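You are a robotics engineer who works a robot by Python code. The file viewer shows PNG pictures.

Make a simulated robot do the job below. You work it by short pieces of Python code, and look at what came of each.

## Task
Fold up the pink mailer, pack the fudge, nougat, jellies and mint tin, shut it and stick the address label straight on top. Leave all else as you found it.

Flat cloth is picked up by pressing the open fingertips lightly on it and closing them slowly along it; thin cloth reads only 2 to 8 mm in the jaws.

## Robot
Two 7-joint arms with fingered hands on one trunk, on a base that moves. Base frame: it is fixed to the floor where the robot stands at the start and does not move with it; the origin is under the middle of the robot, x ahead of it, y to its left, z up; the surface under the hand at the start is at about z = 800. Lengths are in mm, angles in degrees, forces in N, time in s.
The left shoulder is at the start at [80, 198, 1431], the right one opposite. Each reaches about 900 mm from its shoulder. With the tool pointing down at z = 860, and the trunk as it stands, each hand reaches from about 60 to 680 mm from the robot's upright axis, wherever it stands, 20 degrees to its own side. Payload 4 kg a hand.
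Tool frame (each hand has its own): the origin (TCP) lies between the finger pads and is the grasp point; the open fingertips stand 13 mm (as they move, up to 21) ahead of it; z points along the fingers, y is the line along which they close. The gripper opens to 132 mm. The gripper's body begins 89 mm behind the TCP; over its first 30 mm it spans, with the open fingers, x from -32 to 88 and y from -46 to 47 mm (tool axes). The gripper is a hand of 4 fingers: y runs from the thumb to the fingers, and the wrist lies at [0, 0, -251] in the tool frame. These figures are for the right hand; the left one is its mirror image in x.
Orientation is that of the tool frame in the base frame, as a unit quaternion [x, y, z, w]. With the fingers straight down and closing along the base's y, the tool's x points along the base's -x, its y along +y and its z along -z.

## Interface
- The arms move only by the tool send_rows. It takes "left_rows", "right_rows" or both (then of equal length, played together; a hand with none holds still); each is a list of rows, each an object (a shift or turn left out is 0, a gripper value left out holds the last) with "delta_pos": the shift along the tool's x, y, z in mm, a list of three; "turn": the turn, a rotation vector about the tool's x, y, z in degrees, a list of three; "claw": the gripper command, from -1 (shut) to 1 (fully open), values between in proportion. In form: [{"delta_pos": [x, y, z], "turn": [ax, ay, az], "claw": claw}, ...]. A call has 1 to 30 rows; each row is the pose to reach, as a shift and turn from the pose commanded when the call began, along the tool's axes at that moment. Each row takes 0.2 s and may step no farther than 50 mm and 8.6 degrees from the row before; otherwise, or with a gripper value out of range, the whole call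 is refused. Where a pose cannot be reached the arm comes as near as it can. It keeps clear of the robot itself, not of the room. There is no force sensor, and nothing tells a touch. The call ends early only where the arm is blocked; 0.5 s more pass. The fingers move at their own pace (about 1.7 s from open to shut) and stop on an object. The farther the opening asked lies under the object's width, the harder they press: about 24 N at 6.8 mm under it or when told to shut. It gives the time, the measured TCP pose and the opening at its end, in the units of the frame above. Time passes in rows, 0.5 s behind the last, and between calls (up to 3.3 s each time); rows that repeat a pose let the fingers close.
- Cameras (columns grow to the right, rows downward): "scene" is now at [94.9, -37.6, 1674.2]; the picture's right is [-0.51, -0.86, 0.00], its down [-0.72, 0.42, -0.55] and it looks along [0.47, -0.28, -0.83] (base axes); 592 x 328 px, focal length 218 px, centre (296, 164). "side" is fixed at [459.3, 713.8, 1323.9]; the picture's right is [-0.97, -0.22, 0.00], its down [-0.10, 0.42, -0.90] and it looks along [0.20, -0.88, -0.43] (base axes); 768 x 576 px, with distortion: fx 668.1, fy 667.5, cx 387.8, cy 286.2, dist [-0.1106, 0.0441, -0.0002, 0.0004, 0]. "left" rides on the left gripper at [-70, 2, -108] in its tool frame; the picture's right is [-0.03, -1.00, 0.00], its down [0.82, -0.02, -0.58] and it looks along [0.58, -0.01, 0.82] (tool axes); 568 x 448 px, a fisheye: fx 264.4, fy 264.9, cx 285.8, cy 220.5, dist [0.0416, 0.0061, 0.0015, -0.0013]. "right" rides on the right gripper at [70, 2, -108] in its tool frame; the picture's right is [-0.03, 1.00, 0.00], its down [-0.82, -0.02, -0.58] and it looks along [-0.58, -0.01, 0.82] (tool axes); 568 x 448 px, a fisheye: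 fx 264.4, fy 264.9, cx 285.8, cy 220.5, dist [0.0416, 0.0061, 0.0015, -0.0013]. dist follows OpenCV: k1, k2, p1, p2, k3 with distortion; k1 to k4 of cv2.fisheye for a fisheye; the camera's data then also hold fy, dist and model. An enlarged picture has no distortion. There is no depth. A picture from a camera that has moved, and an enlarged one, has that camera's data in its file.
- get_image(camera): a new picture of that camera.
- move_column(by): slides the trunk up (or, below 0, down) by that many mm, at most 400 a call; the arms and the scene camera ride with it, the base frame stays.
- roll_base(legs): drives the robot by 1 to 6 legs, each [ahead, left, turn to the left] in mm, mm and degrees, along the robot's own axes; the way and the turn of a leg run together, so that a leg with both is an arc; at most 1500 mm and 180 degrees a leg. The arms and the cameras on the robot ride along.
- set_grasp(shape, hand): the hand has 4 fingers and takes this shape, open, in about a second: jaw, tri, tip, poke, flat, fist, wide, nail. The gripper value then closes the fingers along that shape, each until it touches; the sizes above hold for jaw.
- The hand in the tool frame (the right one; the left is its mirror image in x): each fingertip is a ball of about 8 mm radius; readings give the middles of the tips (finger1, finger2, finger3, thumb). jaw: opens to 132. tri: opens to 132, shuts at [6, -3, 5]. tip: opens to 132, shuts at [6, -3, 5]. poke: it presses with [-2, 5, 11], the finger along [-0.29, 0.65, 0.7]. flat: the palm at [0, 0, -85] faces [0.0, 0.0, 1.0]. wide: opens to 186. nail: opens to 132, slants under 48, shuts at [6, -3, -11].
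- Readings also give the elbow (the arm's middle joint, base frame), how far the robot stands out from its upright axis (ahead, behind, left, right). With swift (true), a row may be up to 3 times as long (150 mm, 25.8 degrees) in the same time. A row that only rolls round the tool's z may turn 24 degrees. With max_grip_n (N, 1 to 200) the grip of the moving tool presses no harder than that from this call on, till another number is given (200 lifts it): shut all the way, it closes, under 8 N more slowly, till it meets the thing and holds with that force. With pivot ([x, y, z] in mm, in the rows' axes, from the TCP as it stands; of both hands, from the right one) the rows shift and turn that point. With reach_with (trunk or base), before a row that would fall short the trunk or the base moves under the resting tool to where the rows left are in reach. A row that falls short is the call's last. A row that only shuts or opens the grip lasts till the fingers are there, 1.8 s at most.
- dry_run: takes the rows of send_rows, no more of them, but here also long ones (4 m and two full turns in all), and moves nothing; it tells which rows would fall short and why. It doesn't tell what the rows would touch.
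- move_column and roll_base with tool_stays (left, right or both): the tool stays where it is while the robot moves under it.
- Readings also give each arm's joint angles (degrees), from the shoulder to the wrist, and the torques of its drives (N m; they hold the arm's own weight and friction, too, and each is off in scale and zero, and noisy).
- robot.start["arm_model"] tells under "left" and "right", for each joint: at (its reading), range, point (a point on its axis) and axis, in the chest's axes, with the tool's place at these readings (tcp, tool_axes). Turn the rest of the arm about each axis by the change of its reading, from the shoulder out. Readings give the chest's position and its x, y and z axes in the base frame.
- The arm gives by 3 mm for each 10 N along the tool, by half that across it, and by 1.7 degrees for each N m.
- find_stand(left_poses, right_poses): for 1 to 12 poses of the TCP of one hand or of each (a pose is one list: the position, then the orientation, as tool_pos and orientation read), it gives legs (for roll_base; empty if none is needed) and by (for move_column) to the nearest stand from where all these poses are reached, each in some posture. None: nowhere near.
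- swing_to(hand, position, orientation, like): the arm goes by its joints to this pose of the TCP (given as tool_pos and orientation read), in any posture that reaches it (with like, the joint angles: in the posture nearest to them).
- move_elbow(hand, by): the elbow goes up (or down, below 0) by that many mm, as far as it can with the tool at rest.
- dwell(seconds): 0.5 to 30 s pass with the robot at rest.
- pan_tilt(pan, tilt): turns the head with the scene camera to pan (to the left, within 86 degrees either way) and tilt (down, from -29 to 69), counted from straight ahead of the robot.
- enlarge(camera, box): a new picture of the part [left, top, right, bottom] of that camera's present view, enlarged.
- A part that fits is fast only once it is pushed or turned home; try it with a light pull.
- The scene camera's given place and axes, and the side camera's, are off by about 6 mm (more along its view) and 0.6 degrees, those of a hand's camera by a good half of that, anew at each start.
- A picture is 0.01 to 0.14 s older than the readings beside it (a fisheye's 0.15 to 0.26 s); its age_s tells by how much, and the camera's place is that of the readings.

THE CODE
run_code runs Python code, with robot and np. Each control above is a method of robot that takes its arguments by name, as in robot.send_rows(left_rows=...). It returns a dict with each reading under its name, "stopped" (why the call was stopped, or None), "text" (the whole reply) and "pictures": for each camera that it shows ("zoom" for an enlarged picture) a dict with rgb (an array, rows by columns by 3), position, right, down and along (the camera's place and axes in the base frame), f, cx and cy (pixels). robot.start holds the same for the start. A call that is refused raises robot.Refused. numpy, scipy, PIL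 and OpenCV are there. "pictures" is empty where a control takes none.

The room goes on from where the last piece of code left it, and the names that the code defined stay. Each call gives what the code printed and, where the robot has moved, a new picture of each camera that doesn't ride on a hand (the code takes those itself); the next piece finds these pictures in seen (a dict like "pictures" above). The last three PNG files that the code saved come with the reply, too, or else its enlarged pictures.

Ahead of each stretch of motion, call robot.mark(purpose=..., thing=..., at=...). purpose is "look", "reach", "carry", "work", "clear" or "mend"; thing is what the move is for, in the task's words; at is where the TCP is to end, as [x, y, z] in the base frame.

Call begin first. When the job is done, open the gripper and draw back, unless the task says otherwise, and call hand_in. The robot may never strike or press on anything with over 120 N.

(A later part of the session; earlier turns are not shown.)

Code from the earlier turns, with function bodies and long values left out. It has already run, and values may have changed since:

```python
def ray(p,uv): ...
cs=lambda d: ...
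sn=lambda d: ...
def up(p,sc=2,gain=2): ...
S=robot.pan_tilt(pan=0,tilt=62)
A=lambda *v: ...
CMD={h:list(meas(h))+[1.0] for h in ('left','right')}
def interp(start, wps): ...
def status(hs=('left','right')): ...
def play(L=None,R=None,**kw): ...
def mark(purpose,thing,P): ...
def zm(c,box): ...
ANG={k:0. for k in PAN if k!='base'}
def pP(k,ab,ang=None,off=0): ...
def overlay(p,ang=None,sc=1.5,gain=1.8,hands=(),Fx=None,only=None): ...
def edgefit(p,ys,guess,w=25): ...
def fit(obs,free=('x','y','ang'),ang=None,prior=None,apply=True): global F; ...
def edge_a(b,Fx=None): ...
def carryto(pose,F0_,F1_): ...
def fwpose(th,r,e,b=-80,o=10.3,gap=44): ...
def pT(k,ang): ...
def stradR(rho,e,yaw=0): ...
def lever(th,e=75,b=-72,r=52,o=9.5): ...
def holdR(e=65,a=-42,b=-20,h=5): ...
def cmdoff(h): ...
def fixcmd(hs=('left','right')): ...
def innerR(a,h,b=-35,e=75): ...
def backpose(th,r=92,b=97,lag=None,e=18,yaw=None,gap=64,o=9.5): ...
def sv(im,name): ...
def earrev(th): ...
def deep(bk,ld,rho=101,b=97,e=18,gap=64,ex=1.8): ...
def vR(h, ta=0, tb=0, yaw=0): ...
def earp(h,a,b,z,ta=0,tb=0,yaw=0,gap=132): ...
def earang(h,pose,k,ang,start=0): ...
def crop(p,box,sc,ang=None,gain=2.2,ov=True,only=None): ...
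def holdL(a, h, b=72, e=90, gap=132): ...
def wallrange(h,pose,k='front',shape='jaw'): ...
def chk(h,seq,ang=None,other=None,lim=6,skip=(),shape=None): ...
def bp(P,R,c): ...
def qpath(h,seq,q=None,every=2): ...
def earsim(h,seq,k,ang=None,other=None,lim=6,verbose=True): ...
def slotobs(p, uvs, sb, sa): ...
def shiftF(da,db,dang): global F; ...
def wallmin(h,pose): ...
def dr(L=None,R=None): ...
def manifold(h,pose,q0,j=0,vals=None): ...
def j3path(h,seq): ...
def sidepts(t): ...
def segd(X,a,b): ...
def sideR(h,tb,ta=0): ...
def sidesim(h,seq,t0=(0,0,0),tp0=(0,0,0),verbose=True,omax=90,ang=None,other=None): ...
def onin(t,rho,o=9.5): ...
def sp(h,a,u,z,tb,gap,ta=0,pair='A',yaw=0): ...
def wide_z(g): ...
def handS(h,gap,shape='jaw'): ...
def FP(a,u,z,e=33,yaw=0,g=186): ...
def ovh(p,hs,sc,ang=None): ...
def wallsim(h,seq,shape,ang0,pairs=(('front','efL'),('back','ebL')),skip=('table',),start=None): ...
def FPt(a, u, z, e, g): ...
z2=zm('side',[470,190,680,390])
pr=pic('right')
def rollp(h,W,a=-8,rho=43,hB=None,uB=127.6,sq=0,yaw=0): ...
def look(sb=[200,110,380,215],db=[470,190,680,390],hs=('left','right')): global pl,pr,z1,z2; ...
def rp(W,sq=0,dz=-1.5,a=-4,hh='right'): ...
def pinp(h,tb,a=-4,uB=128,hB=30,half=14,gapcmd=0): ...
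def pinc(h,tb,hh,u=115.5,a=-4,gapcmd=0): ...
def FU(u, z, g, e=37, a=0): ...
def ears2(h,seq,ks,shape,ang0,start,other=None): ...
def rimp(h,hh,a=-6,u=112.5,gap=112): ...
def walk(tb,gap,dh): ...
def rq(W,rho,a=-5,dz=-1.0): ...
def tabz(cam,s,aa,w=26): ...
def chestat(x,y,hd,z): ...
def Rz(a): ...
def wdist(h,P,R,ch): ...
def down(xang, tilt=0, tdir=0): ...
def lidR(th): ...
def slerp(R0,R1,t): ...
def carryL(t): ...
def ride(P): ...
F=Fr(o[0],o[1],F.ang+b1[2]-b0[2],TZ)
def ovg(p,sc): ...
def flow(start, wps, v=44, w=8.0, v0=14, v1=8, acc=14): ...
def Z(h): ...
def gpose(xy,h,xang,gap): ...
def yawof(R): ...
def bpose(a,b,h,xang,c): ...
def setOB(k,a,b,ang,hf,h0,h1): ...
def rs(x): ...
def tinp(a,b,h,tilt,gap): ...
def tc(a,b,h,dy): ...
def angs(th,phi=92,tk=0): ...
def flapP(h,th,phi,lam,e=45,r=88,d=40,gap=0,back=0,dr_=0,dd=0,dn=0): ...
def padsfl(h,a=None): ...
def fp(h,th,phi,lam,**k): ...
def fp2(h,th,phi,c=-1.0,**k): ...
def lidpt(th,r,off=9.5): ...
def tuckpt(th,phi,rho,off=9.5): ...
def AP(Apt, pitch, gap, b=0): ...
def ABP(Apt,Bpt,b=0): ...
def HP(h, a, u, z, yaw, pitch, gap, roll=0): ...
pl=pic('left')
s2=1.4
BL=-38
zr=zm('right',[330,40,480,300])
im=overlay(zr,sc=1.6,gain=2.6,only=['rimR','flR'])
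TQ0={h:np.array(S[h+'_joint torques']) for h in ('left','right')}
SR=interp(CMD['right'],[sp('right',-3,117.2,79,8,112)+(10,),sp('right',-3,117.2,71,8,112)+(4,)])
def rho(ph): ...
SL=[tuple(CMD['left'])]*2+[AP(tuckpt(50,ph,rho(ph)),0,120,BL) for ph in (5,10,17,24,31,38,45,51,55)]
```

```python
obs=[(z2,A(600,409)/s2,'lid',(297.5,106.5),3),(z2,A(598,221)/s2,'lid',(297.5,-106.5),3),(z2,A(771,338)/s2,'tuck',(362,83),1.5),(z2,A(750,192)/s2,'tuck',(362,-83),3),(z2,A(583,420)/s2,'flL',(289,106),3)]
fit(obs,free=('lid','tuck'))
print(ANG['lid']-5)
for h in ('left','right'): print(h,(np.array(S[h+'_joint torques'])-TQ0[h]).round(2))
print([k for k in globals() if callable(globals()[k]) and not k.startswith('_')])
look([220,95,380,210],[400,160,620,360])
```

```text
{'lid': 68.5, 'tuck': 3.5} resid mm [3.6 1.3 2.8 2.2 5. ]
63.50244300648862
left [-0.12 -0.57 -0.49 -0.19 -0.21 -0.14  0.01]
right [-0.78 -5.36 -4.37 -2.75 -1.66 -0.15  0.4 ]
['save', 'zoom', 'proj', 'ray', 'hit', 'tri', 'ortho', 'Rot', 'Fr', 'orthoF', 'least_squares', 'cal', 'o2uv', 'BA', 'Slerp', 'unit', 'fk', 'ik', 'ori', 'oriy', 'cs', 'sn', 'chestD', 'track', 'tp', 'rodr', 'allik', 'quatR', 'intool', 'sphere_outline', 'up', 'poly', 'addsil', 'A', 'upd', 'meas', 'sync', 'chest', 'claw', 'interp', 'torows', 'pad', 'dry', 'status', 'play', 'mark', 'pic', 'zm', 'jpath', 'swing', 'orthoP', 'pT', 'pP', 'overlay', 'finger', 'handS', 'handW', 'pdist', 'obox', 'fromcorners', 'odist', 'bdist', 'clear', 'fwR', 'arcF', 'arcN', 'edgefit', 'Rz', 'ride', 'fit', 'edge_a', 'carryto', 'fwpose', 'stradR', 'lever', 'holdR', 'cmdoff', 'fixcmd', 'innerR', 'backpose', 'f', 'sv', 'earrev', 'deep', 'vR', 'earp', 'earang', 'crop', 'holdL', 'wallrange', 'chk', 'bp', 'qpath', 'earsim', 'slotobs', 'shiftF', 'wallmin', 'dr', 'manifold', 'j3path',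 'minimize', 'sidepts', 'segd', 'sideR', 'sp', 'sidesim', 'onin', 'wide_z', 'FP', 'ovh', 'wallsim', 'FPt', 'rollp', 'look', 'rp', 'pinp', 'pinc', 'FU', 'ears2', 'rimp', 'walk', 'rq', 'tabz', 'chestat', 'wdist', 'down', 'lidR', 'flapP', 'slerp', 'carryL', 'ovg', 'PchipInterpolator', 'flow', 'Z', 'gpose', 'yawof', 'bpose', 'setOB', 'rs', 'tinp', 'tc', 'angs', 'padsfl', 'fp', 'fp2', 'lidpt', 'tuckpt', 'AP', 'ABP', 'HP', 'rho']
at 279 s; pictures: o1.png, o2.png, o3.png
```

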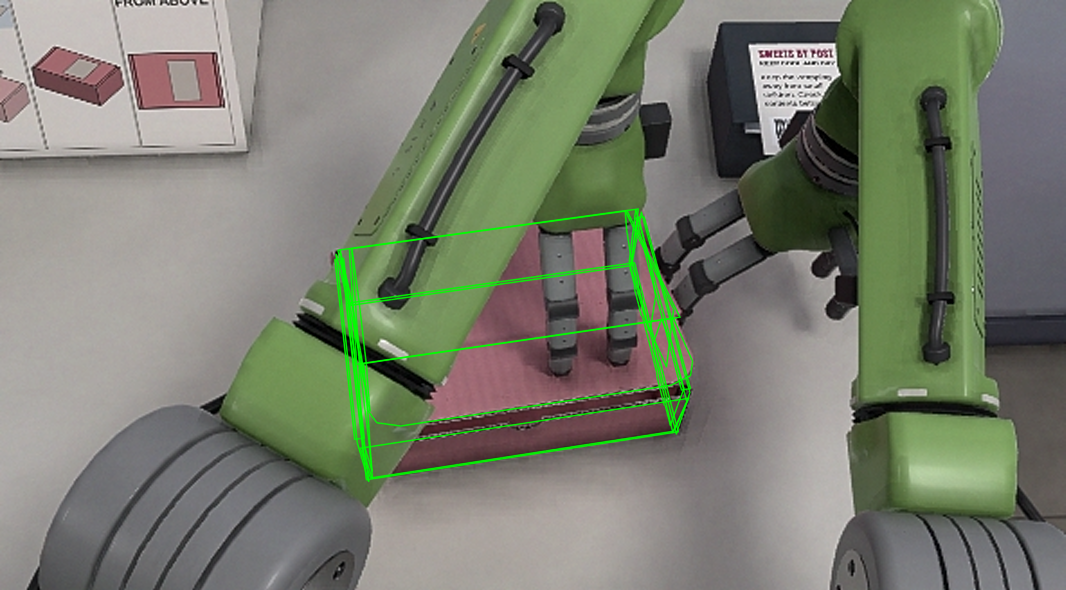

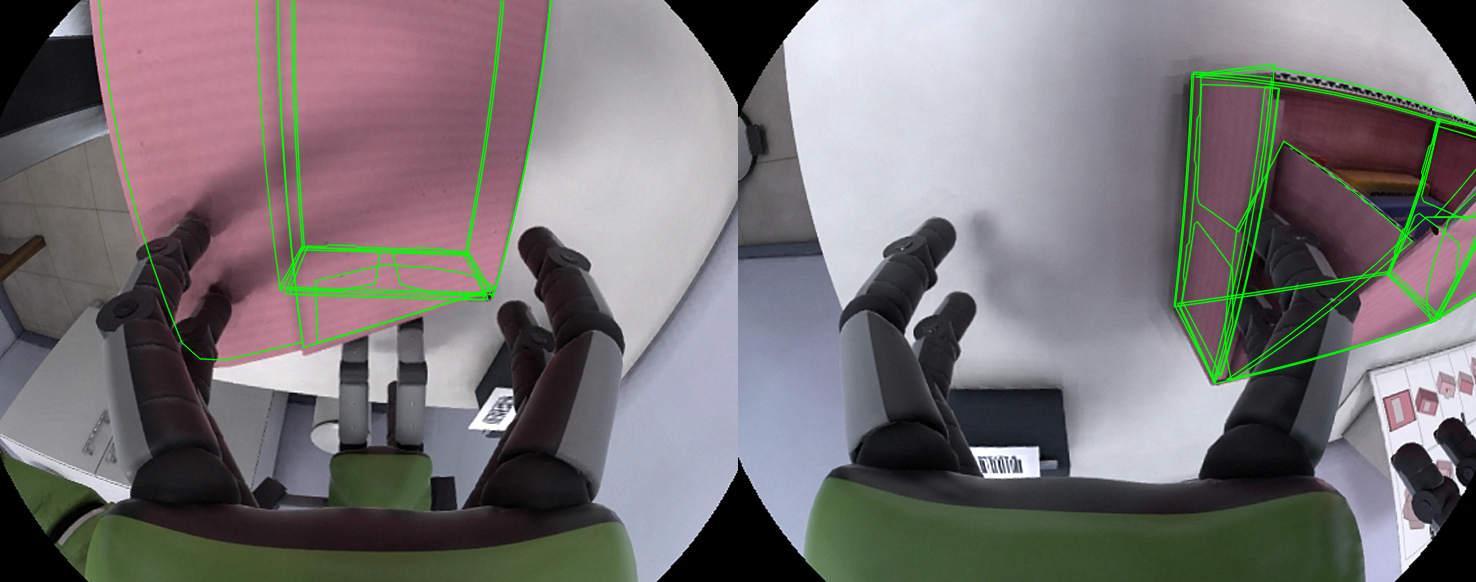

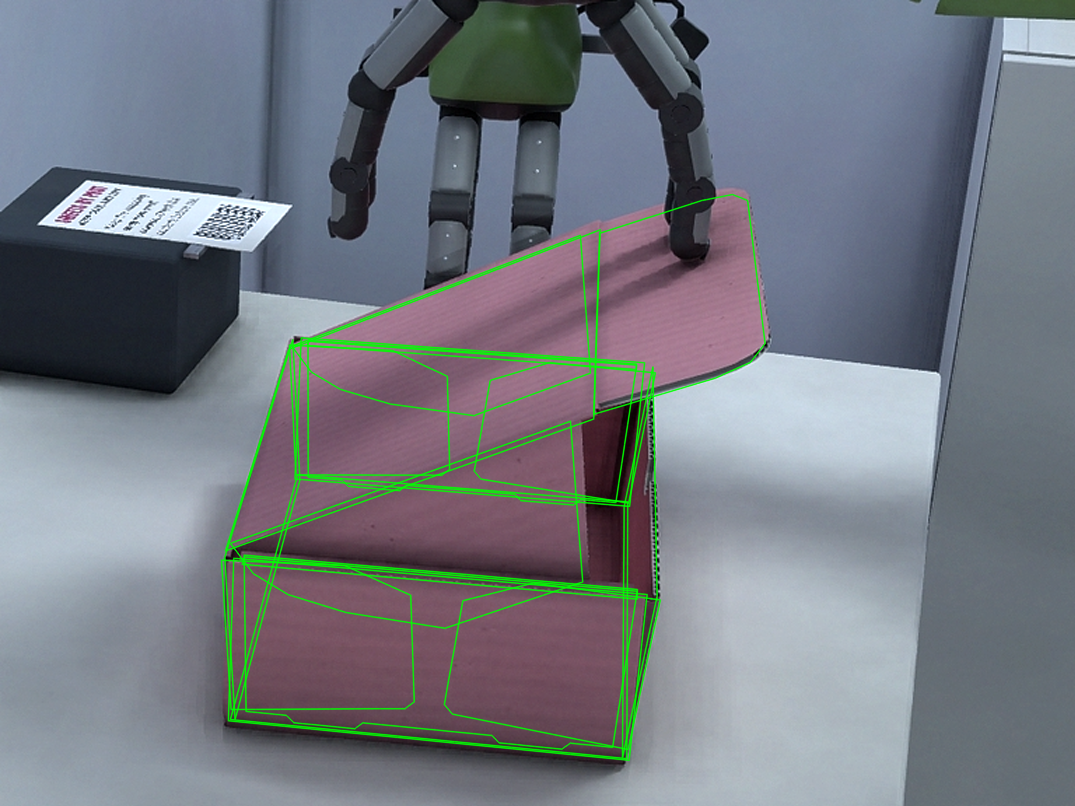

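```python
k1=AP(tuckpt(63.5,3.5,45,off=12),0,120,BL);k2=AP(tuckpt(63.5,3.5,64,off=14),0,120,BL);k3=AP(A(-123,0,174),0,120,BL)
SL=flow(CMD['left'],[k1,k2,k3],v=14,v0=8,v1=6)
SR=interp(CMD['right'],[sp('right',-3,117.2,66.5,8,112)+(2,)])
chk('left',SL,lim=3)
mark('mend','mailer (tuck flap, free edge)',SL[-1][0])
ok=play(SL,SR);status();look([220,95,380,210],[400,160,620,360])
```

```text
NOTE ["left joints allow a turn about the tool's z of: [110.0, -260.0]", "right joints allow a turn about the tool's z of: [240.0, -130.0]"]
left tcp [-53.4 -37.8 179.3] err [1.6 0.2 0.3] rot err [-0.1 -0.1 -0.1] gap 119.9 q [-33.9, -7.2, 78.6, 39.8, 57.8, -144.9, -79.1]
    tips [[-121.8, -20.3, 174.2], [-120.9, -55.4, 175.0], [15.4, -55.7, 174.5], [15.3, -20.8, 174.8]] 
    tool [[-17.4, 68.5, 5.0], [17.7, 67.5, 4.2], [17.8, -68.8, 4.9], [-17.1, -68.6, 4.6]] tq [-0.14, 11.43, 18.03, 5.07, 0.14, -0.14, 0.06]
right tcp [  -1.4 -181.7   73.5] err [ 1.6 -0.4 11. ] rot err [3.  0.  0.9] gap 113.5 q [4.3, 4.1, 38.2, 63.2, 63.7, -138.1, -48.8]
    tips [[-20.0, -117.7, 80.7], [15.9, -116.4, 81.2], [18.1, -243.0, 54.4], [-18.4, -243.9, 55.3]] 
    tool [[17.7, 64.4, 5.2], [-18.2, 65.3, 4.9], [-18.5, -64.1, 7.0], [18.0, -64.3, 6.0]] tq [0.15, 6.04, 2.86, 0.4, -2.47, -0.25, 0.55]
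clock 280.9 chest [28.8, -228.3, 1340.0]
at 281 s; pictures: scene, side, o1.png, o2.png, o3.png
```

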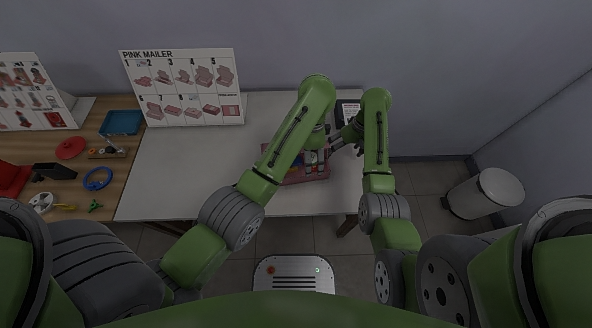

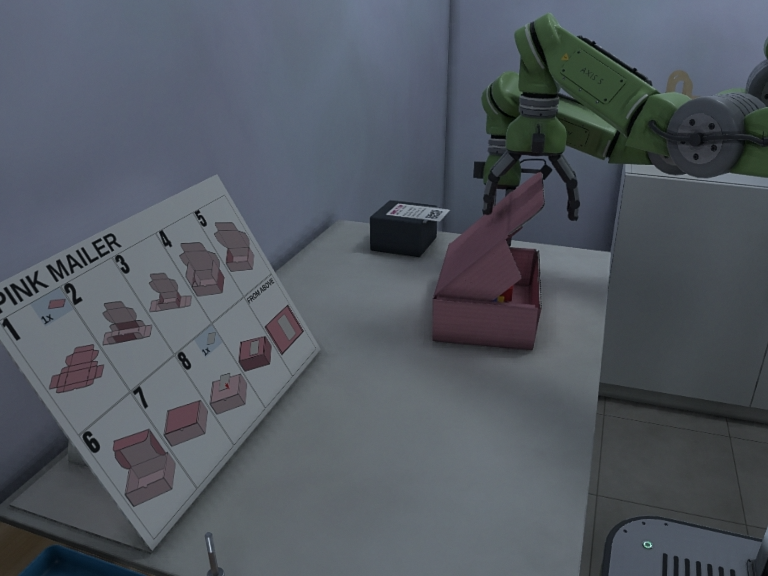

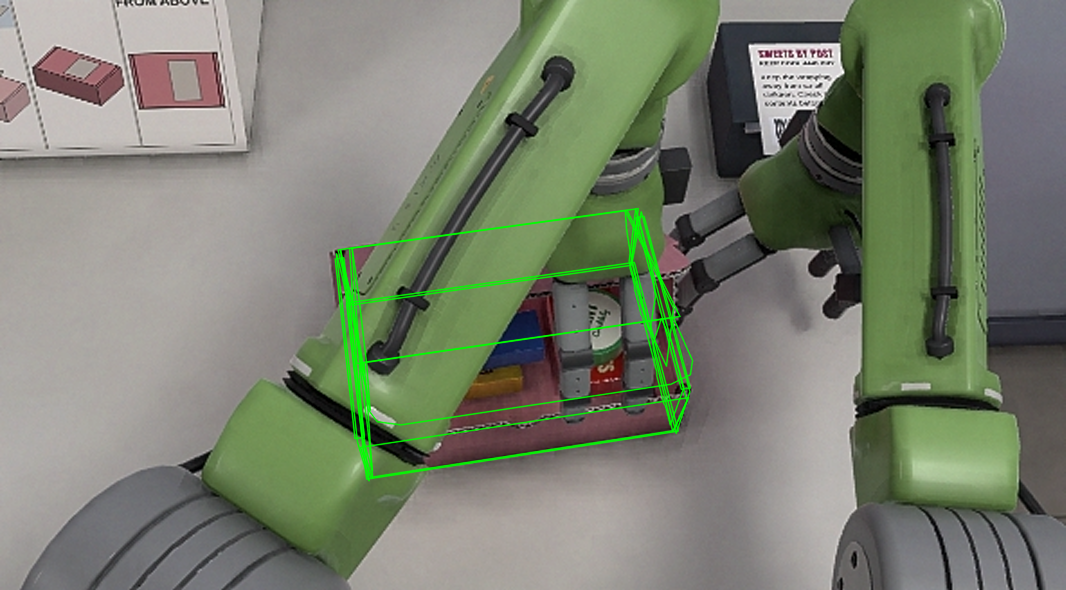

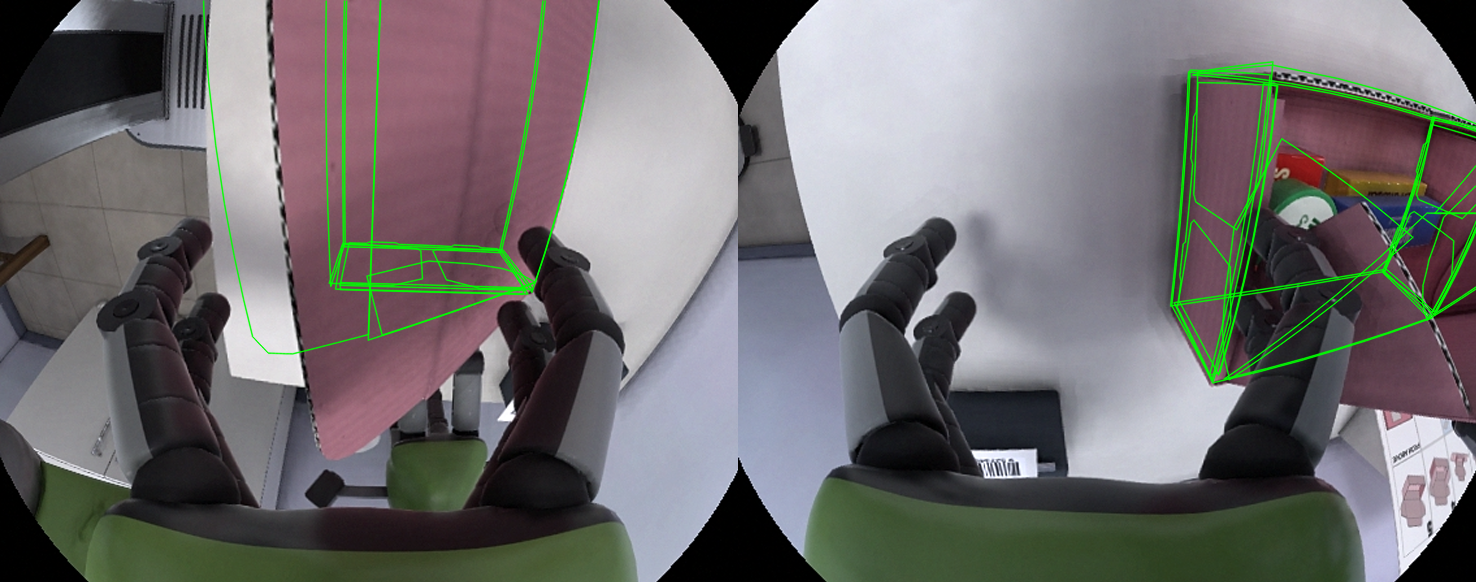

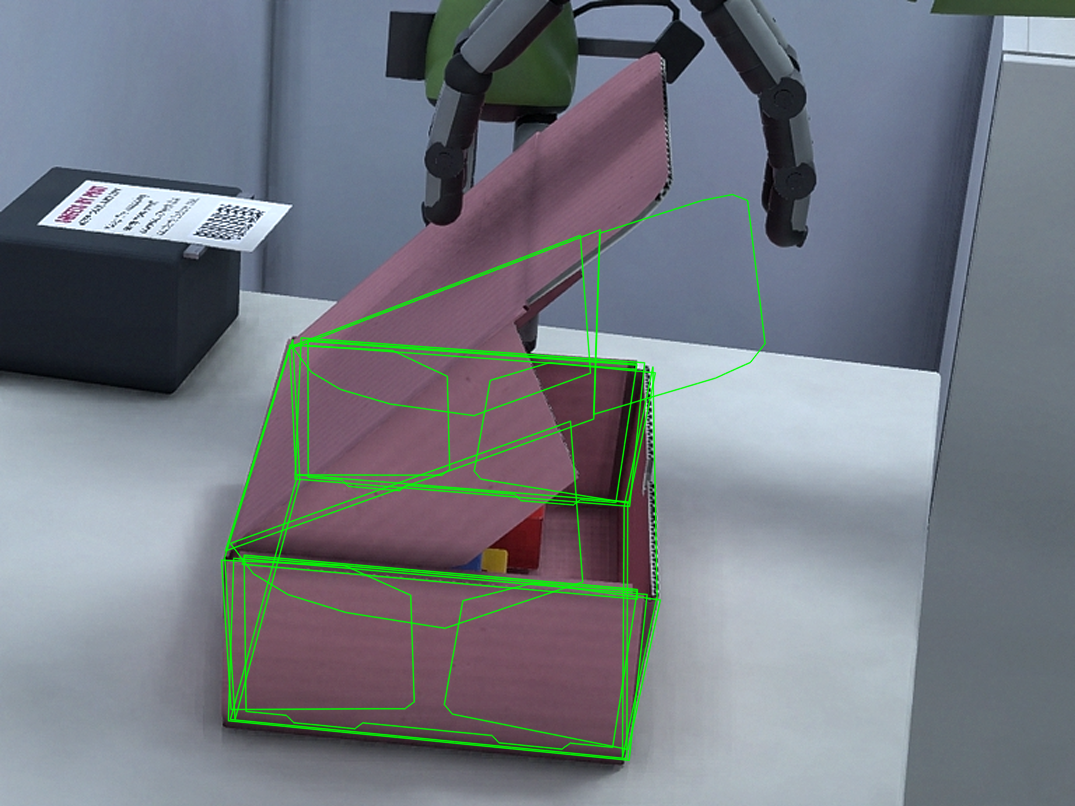

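```python
obs=[(z2,A(527,305)/s2,'tuck',(297.5,102),3),(z2,A(539,133)/s2,'lid',(297.5,-106.5),3),(z2,A(670,180)/s2,'tuck',(362,83),1.5),(z2,A(663,58)/s2,'tuck',(362,-83),1.5),(z2,A(517,322)/s2,'flL',(289,106),3),(z2,A(577,481)/s2,'flL',(269,168.5),3)]
fit(obs,free=('lid','tuck'))
print(ANG['lid']-5, pP('tuck',[(362,0),(297.5,0)],off=1.5).round(1))
# tuck end edge as seen by the left camera
for uv in [(271,20),(276,150),(289,260),(304,360),(316,435)]:
    d=ray(pl,A(*uv)/1.3);o=F.l(pl['position']);d=F.R.T@d
    t=(pP('tuck',[(362,0)],off=1.5)[0][2]-o[2])/d[2];print((o+t*d).round(1))
print(F.l(pl['position']).round(1))
look([220,95,380,210],[400,160,620,360])
```

```text
{'lid': 50.5, 'tuck': 0.5} resid mm [1.6 1.7 1.3 0.2 4.4 0.7]
45.49377865353076 [[-70.6   0.  222.2]
 [-24.3   0.  177.4]]
[-71.6  45.7 222.2]
[-71.8  22.2 222.2]
[-71.2  -1.7 222.2]
[-70.7 -33.2 222.2]
[-70.8 -73.1 222.2]
[-54.3  36.3 285.4]
at 281 s; pictures: o1.png, o2.png, o3.png
```

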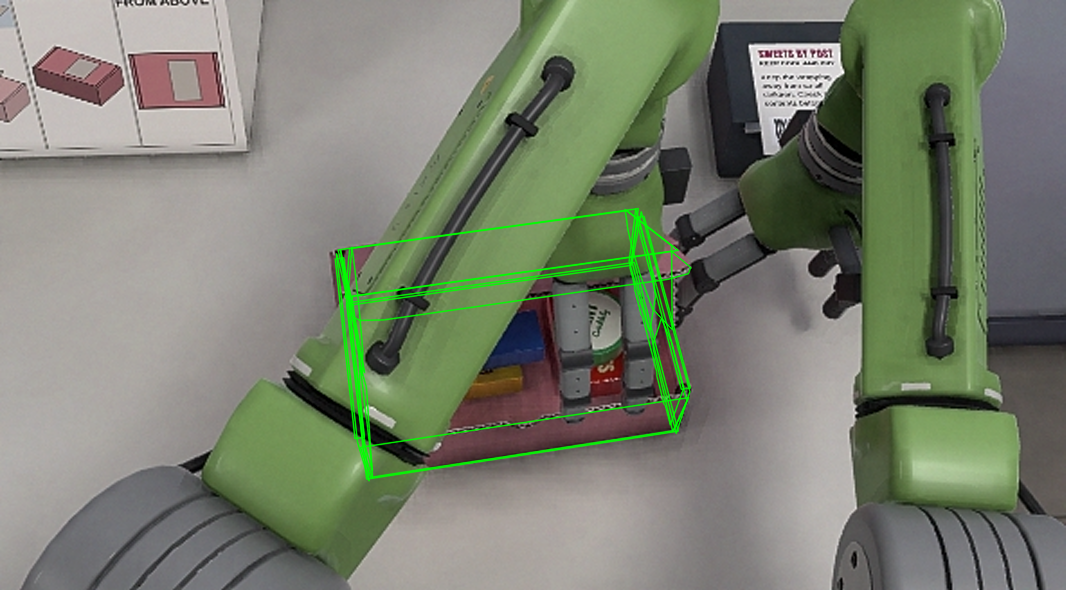

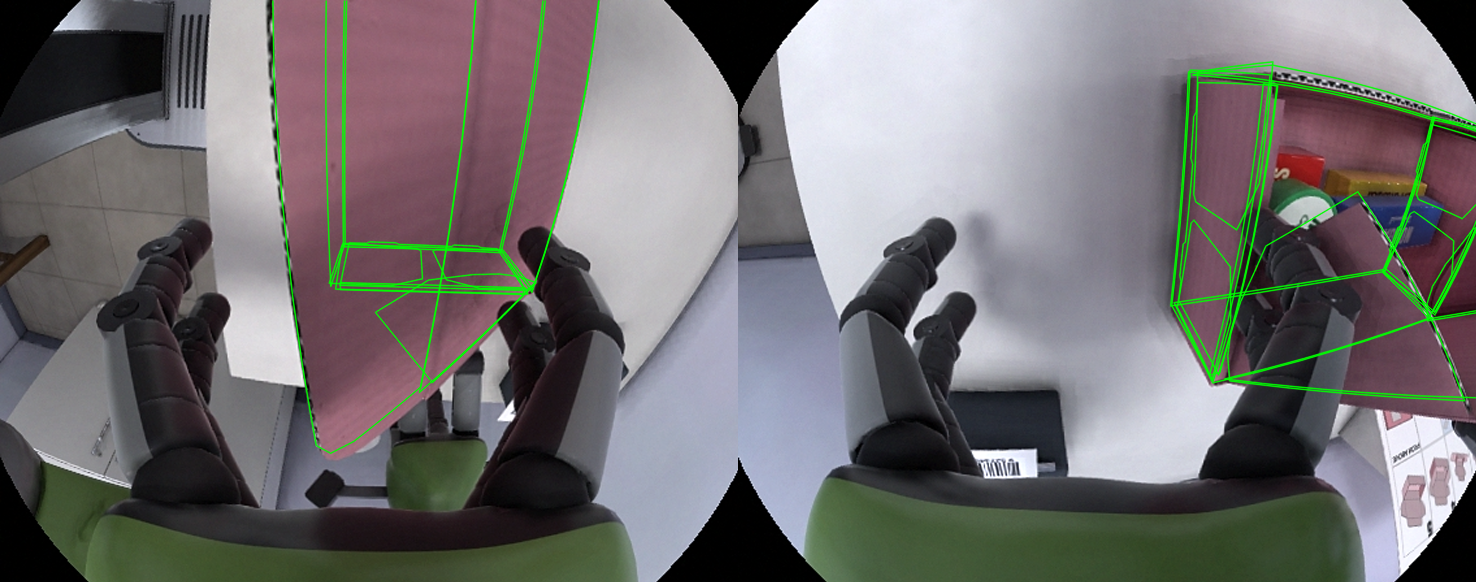

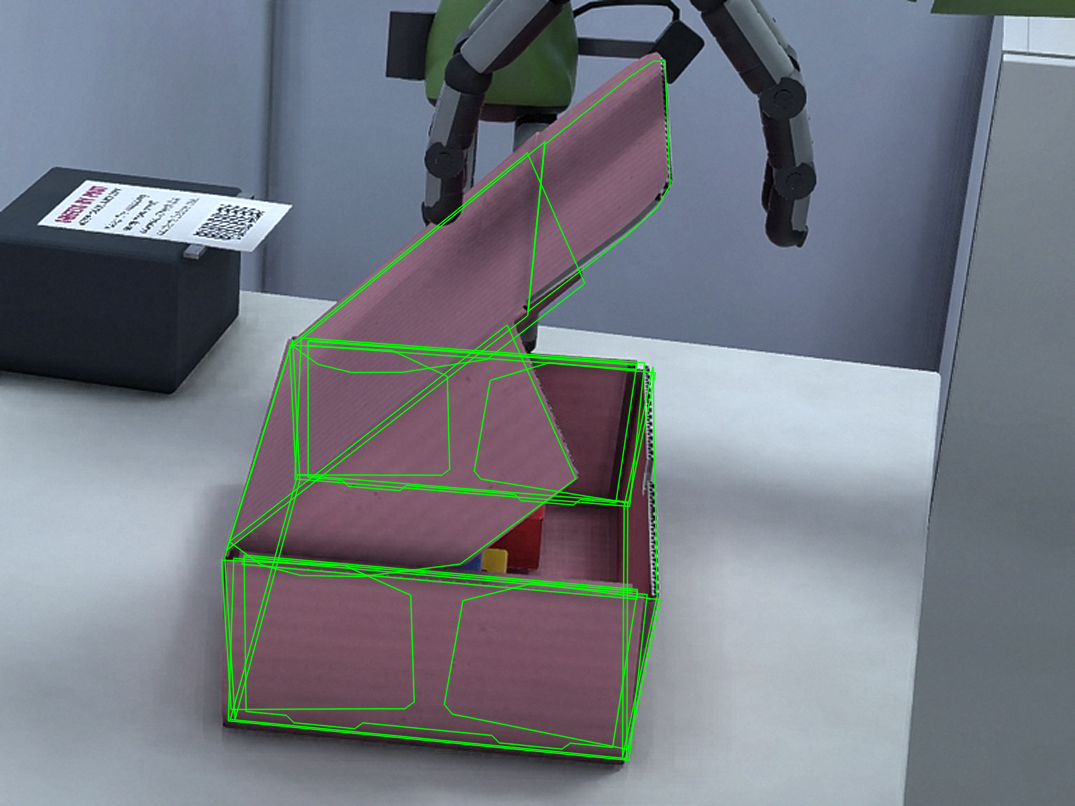

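```python
LH=A(82.7,0,72.2)
def edgept(th,ph,comp=0,e=48):
    t=tuckpt(th,ph,64.5,off=0)+A(-0.4,0,0);u=(t-LH)/np.linalg.norm(t-LH);return t+8*A(-cs(e),0,sn(e))-comp*u
SL=flow(CMD['left'],[AP(A(-101,0,215),0,120,BL),AP(edgept(45.5,0.5,-8),0,120,BL),AP(edgept(45.5,0.5,0),0,120,BL)],v=22,v0=12,v1=3,acc=8)
chk('left',SL,lim=3)
SL+=[AP(edgept(th,ph,c),0,120,BL) for th,ph,c in [(45.7,2,2),(46.3,7,3),(47,14,3.5),(47.7,21,4),(48.4,28,4),(49,35,4),(49.5,41,4)]]
print([F.l(p[0]).round(1).tolist() for p in SL]);qpath('left',SL)
mark('work','mailer (fold the tuck flap by its edge)',SL[-1][0])
ok=play(L=SL);status();ANG.update(lid=54.5,tuck=41);look([220,95,380,210],[400,160,620,360])
```

```text
5 [ -8. -38. 233.] {'tuck': (0.3, '+tip')}
[[-50.3, -38.0, 191.0], [-42.0, -38.0, 206.8], [-31.5, -38.0, 222.0], [-21.2, -38.0, 235.0], [-11.7, -38.0, 237.4], [-8.4, -38.0, 233.1], [-8.7, -38.0, 230.0], [-13.0, -38.0, 223.4], [-18.5, -38.0, 214.6], [-22.9, -38.0, 205.2], [-26.6, -38.0, 195.7], [-29.0, -38.0, 186.3], [-30.1, -38.0, 178.1]]
left q min [ -33.   -6.   73.   28.   57. -151.  -82.] max [ -30.    6.   82.   38.   63. -143.  -77.] end [ -32.   -1.   73.   38.   57. -143.  -82.] worst 0.0
NOTE ["left joints allow a turn about the tool's z of: [100.0, -260.0]"]
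left tcp [-31.6 -37.8 177.8] err [-1.5  0.2 -0.3] rot err [-0.1 -0.1 -0.1] gap 120.0 q [-31.9, -2.0, 74.8, 37.5, 56.3, -143.0, -82.6]
    tips [[-100.0, -20.4, 172.7], [-99.1, -55.5, 173.5], [37.2, -55.7, 173.0], [37.1, -20.8, 173.3]] 
    tool [[-17.4, 68.5, 5.0], [17.7, 67.5, 4.2], [17.8, -68.8, 4.9], [-17.1, -68.6, 4.6]] tq [-0.25, 11.5, 18.36, 5.74, 0.08, -0.1, -0.02]
right tcp [   1.  -182.5   74.3] err [ 4.  -1.3 11.8] rot err [ 3.  -0.4  0.4] gap 111.9 q [4.3, 4.0, 38.2, 63.6, 63.6, -137.7, -48.7]
    tips [[-17.4, -119.5, 81.2], [19.1, -118.4, 81.6], [20.0, -244.0, 55.3], [-16.0, -244.5, 56.4]] 
    tool [[18.0, 63.3, 5.2], [-18.5, 64.2, 5.2], [-18.5, -64.1, 7.0], [17.5, -64.1, 5.6]] tq [-0.01, 5.37, 2.33, 0.1, -2.98, -0.67, 0.24]
clock 284.0 chest [29.3, -228.2, 1340.0]
at 284 s; pictures: scene, side, o1.png, o2.png, o3.png
```

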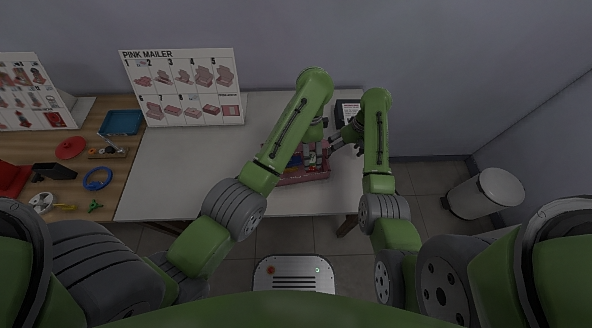

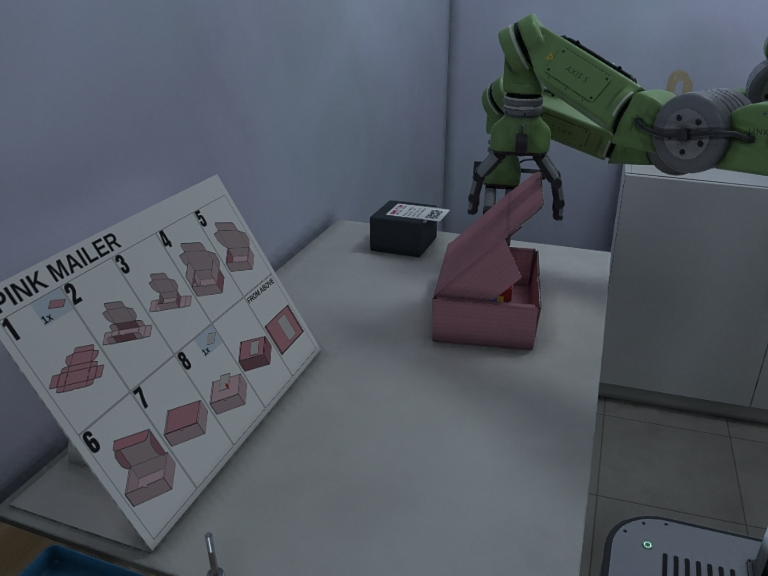

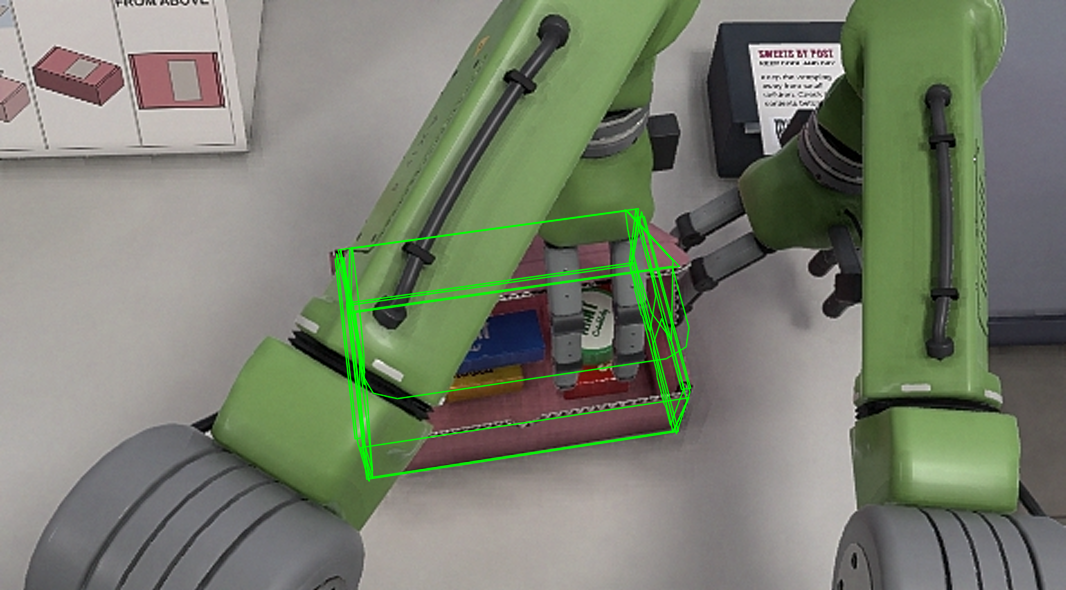

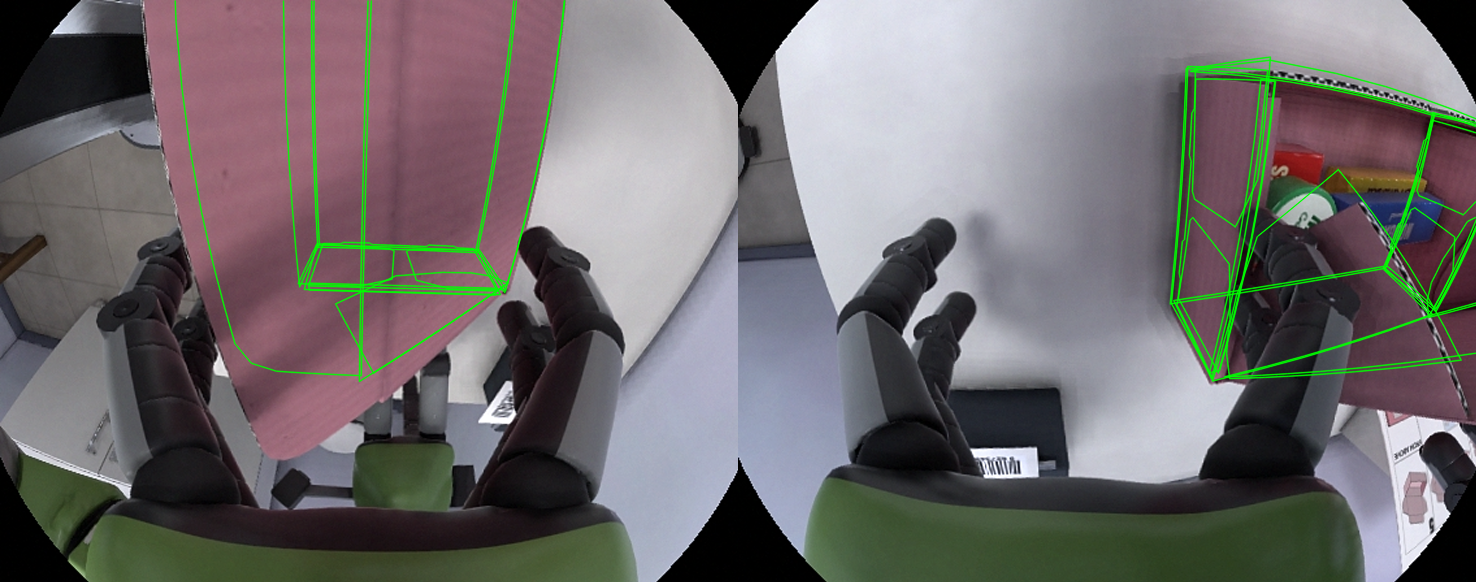

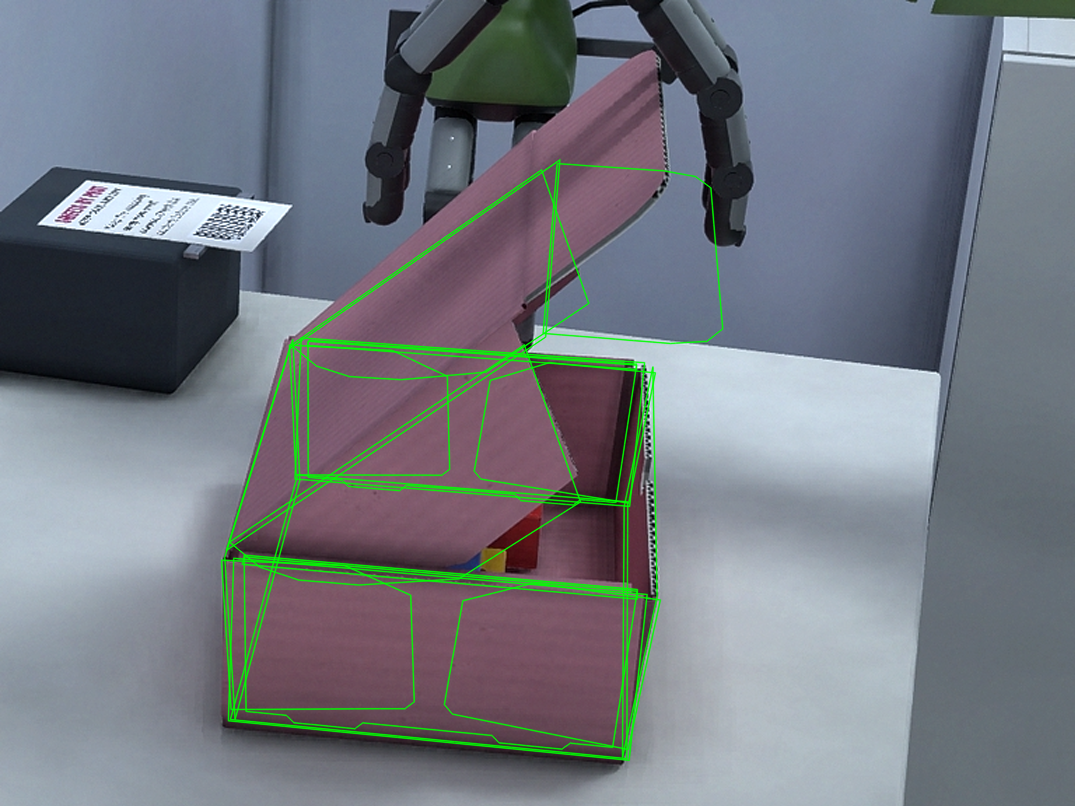

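```python
ANG.update(lid=50.5,tuck=0.5)
obs=[(z2,A(226,725)/s2,'outL',(77.5,118),3),(z2,A(626,764)/s2,'outL',(-77.5,118),3),(z2,A(642,596)/s2,'outL',(-77.5,189.5),3),
(z2,A(645,366)/s2,'front',(-147,-115),1.5),(z2,A(655,597)/s2,'front',(-147,115),1.5),
(z2,A(526,303)/s2,'tuck',(297.5,102),3),(z2,A(535,131)/s2,'lid',(297.5,-106.5),3),(z2,A(667,178)/s2,'tuck',(362,83),1.5),(z2,A(657,55)/s2,'tuck',(362,-83),1.5),(z2,A(576,476)/s2,'flL',(269,168.5),3),
(pr,(A(1272,73)-A(738,0))/1.3,'front',(-147,-115),1.5),(pr,(A(1214,381)-A(738,0))/1.3,'outR',(77.5,-189.5),3)]
fit(obs,free=('x','y','ang','lid','tuck','front'))
print(ANG['lid']-5, pP('tuck',[(362,0),(297.5,0)],off=1.5).round(1),pP('front',[(-147,0)],off=3).round(1),pP('front',[(-147,0)],off=0).round(1))
E=pP('front',[(-147,0)],off=3)[0]
from scipy.optimize import brentq
def onwall(psi):
    def g(th):
        H=tuckpt(th,psi-th,0,off=-1.5);n=A(cs(psi),0,sn(psi));return (E-H)@n
    th=brentq(g,55,100);H=tuckpt(th,psi-th,0,off=0);return th,psi-th,np.linalg.norm(E-H)
for psi in (90,100,110,120,130,135,140,145,150,153): print(psi,np.round(onwall(psi),1))
status();look([220,95,380,210],[400,160,620,360])
```

```text
{'x': 522.7, 'y': -299.1, 'ang': 2.2, 'lid': 49.8, 'tuck': 1.3, 'front': 87.5} resid mm [1.1 1.6 2.6 0.5 0.7 2.2 1.6 1.1 0.5 1.3 1.  2.4]
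44.81810981490355 [[-69.6   0.  223.3]
 [-23.    0.  178.6]] [[-81.    0.   71.9]] [[-78.   0.  72.]]
90 [89.6  0.4 13.8]
100 [88.6 11.4 14.3]
110 [87.6 22.4 15.4]
120 [86.4 33.6 17.1]
130 [84.8 45.2 20. ]
135 [83.7 51.3 22.2]
140 [82.4 57.6 25.2]
145 [80.5 64.5 29.7]
150 [77.4 72.6 37.2]
153 [74.1 78.9 45.9]
left tcp [-32.8 -39.  177.8] err [-1.5  0.2 -0.3] rot err [-0.1 -0.1 -0.1] gap 120.0 q [-31.9, -2.0, 74.8, 37.5, 56.3, -143.0, -82.6]
    tips [[-101.1, -20.8, 172.7], [-100.5, -55.9, 173.5], [35.8, -57.5, 173.0], [36.0, -22.6, 173.3]] 
    tool [[-17.4, 68.5, 5.0], [17.7, 67.5, 4.2], [17.8, -68.8, 4.9], [-17.1, -68.6, 4.6]] tq [-0.25, 11.5, 18.36, 5.74, 0.08, -0.1, -0.02]
right tcp [  -1.7 -184.    74.3] err [ 4.  -1.3 11.8] rot err [ 3.  -0.4  0.4] gap 111.9 q [4.3, 4.0, 38.2, 63.6, 63.6, -137.7, -48.7]
    tips [[-19.5, -120.8, 81.2], [17.0, -120.1, 81.6], [16.8, -245.7, 55.3], [-19.3, -245.8, 56.4]] 
    tool [[18.0, 63.3, 5.2], [-18.5, 64.2, 5.2], [-18.5, -64.1, 7.0], [17.5, -64.1, 5.6]] tq [-0.01, 5.37, 2.33, 0.1, -2.98, -0.67, 0.24]
clock 284.0 chest [29.3, -228.2, 1340.0]
at 284 s; pictures: o1.png, o2.png, o3.png
```

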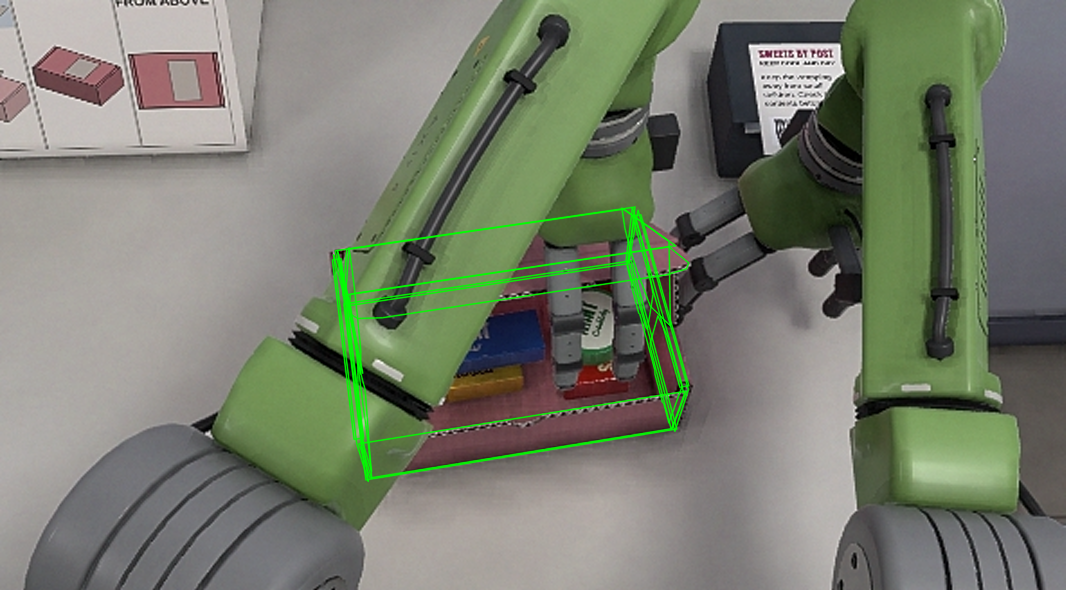

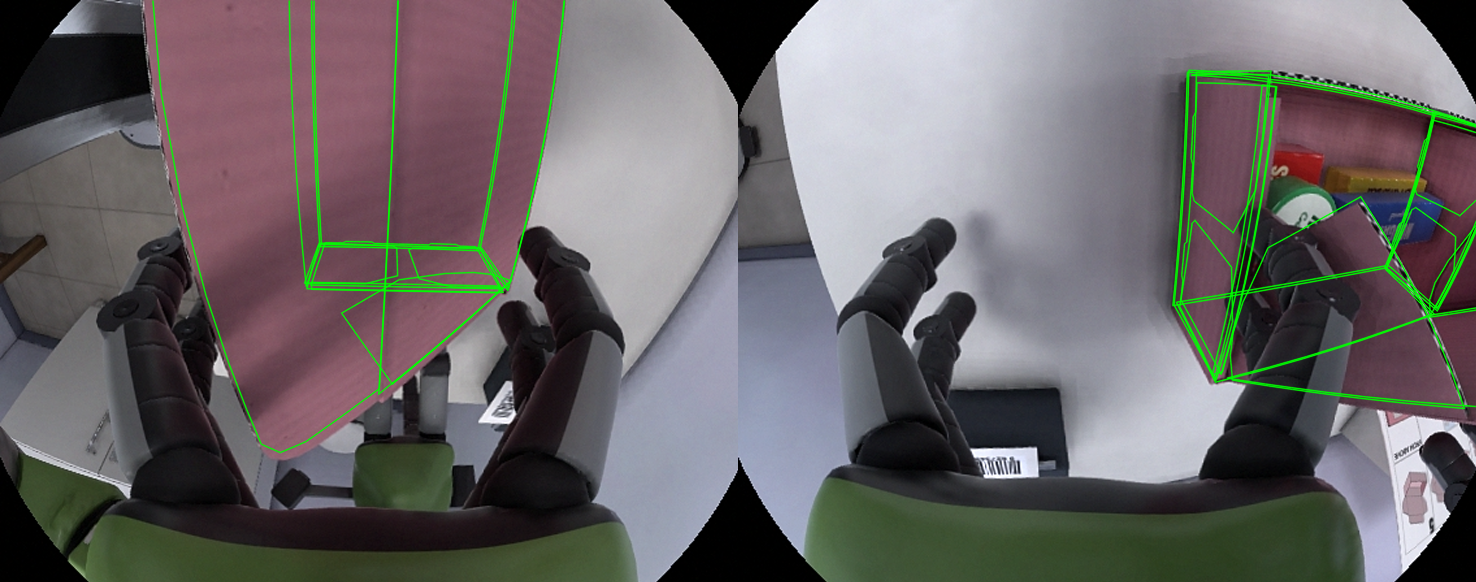

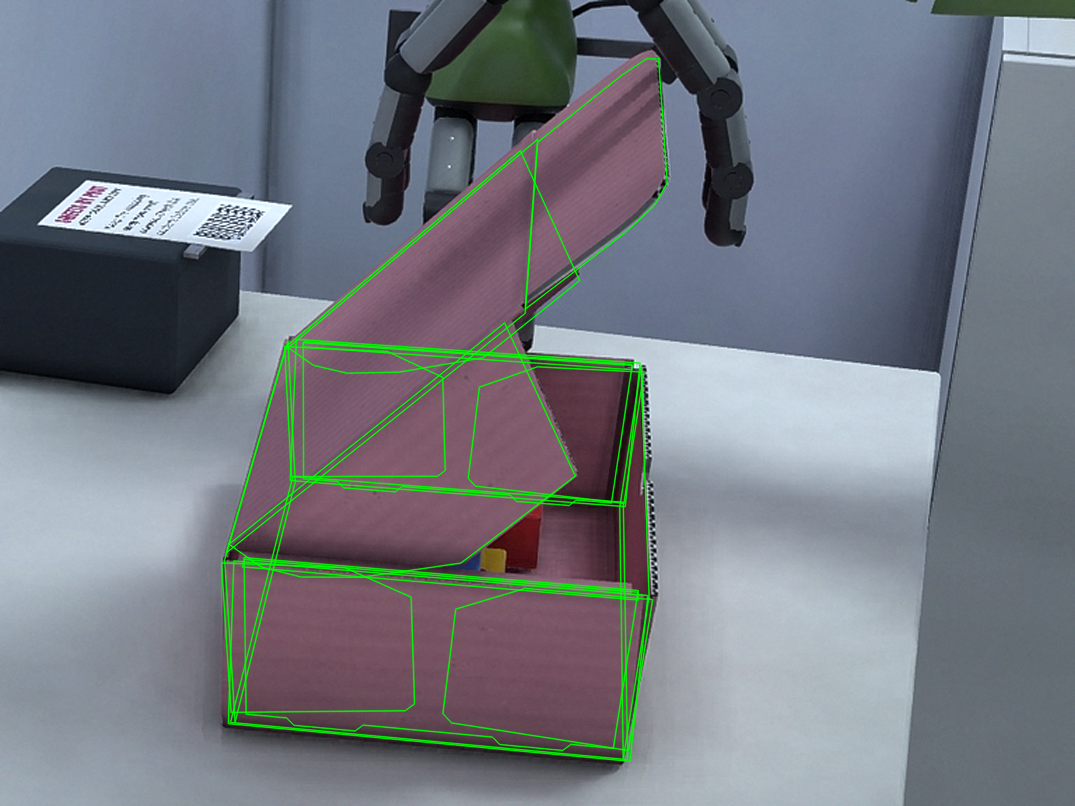

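```python
ANG['front']=86
zr=zm('right',[350,110,460,300])
sv(np.hstack([up(zr,1.6,3.2),overlay(zr,sc=1.6,gain=3.2,only=['rimR','outR'])]),'a.png')
zs=zm('side',[480,200,560,270]);sv(up(zs,1.4,2.0),'b.png')
```

```text
at 284 s; pictures: a.png, b.png
```

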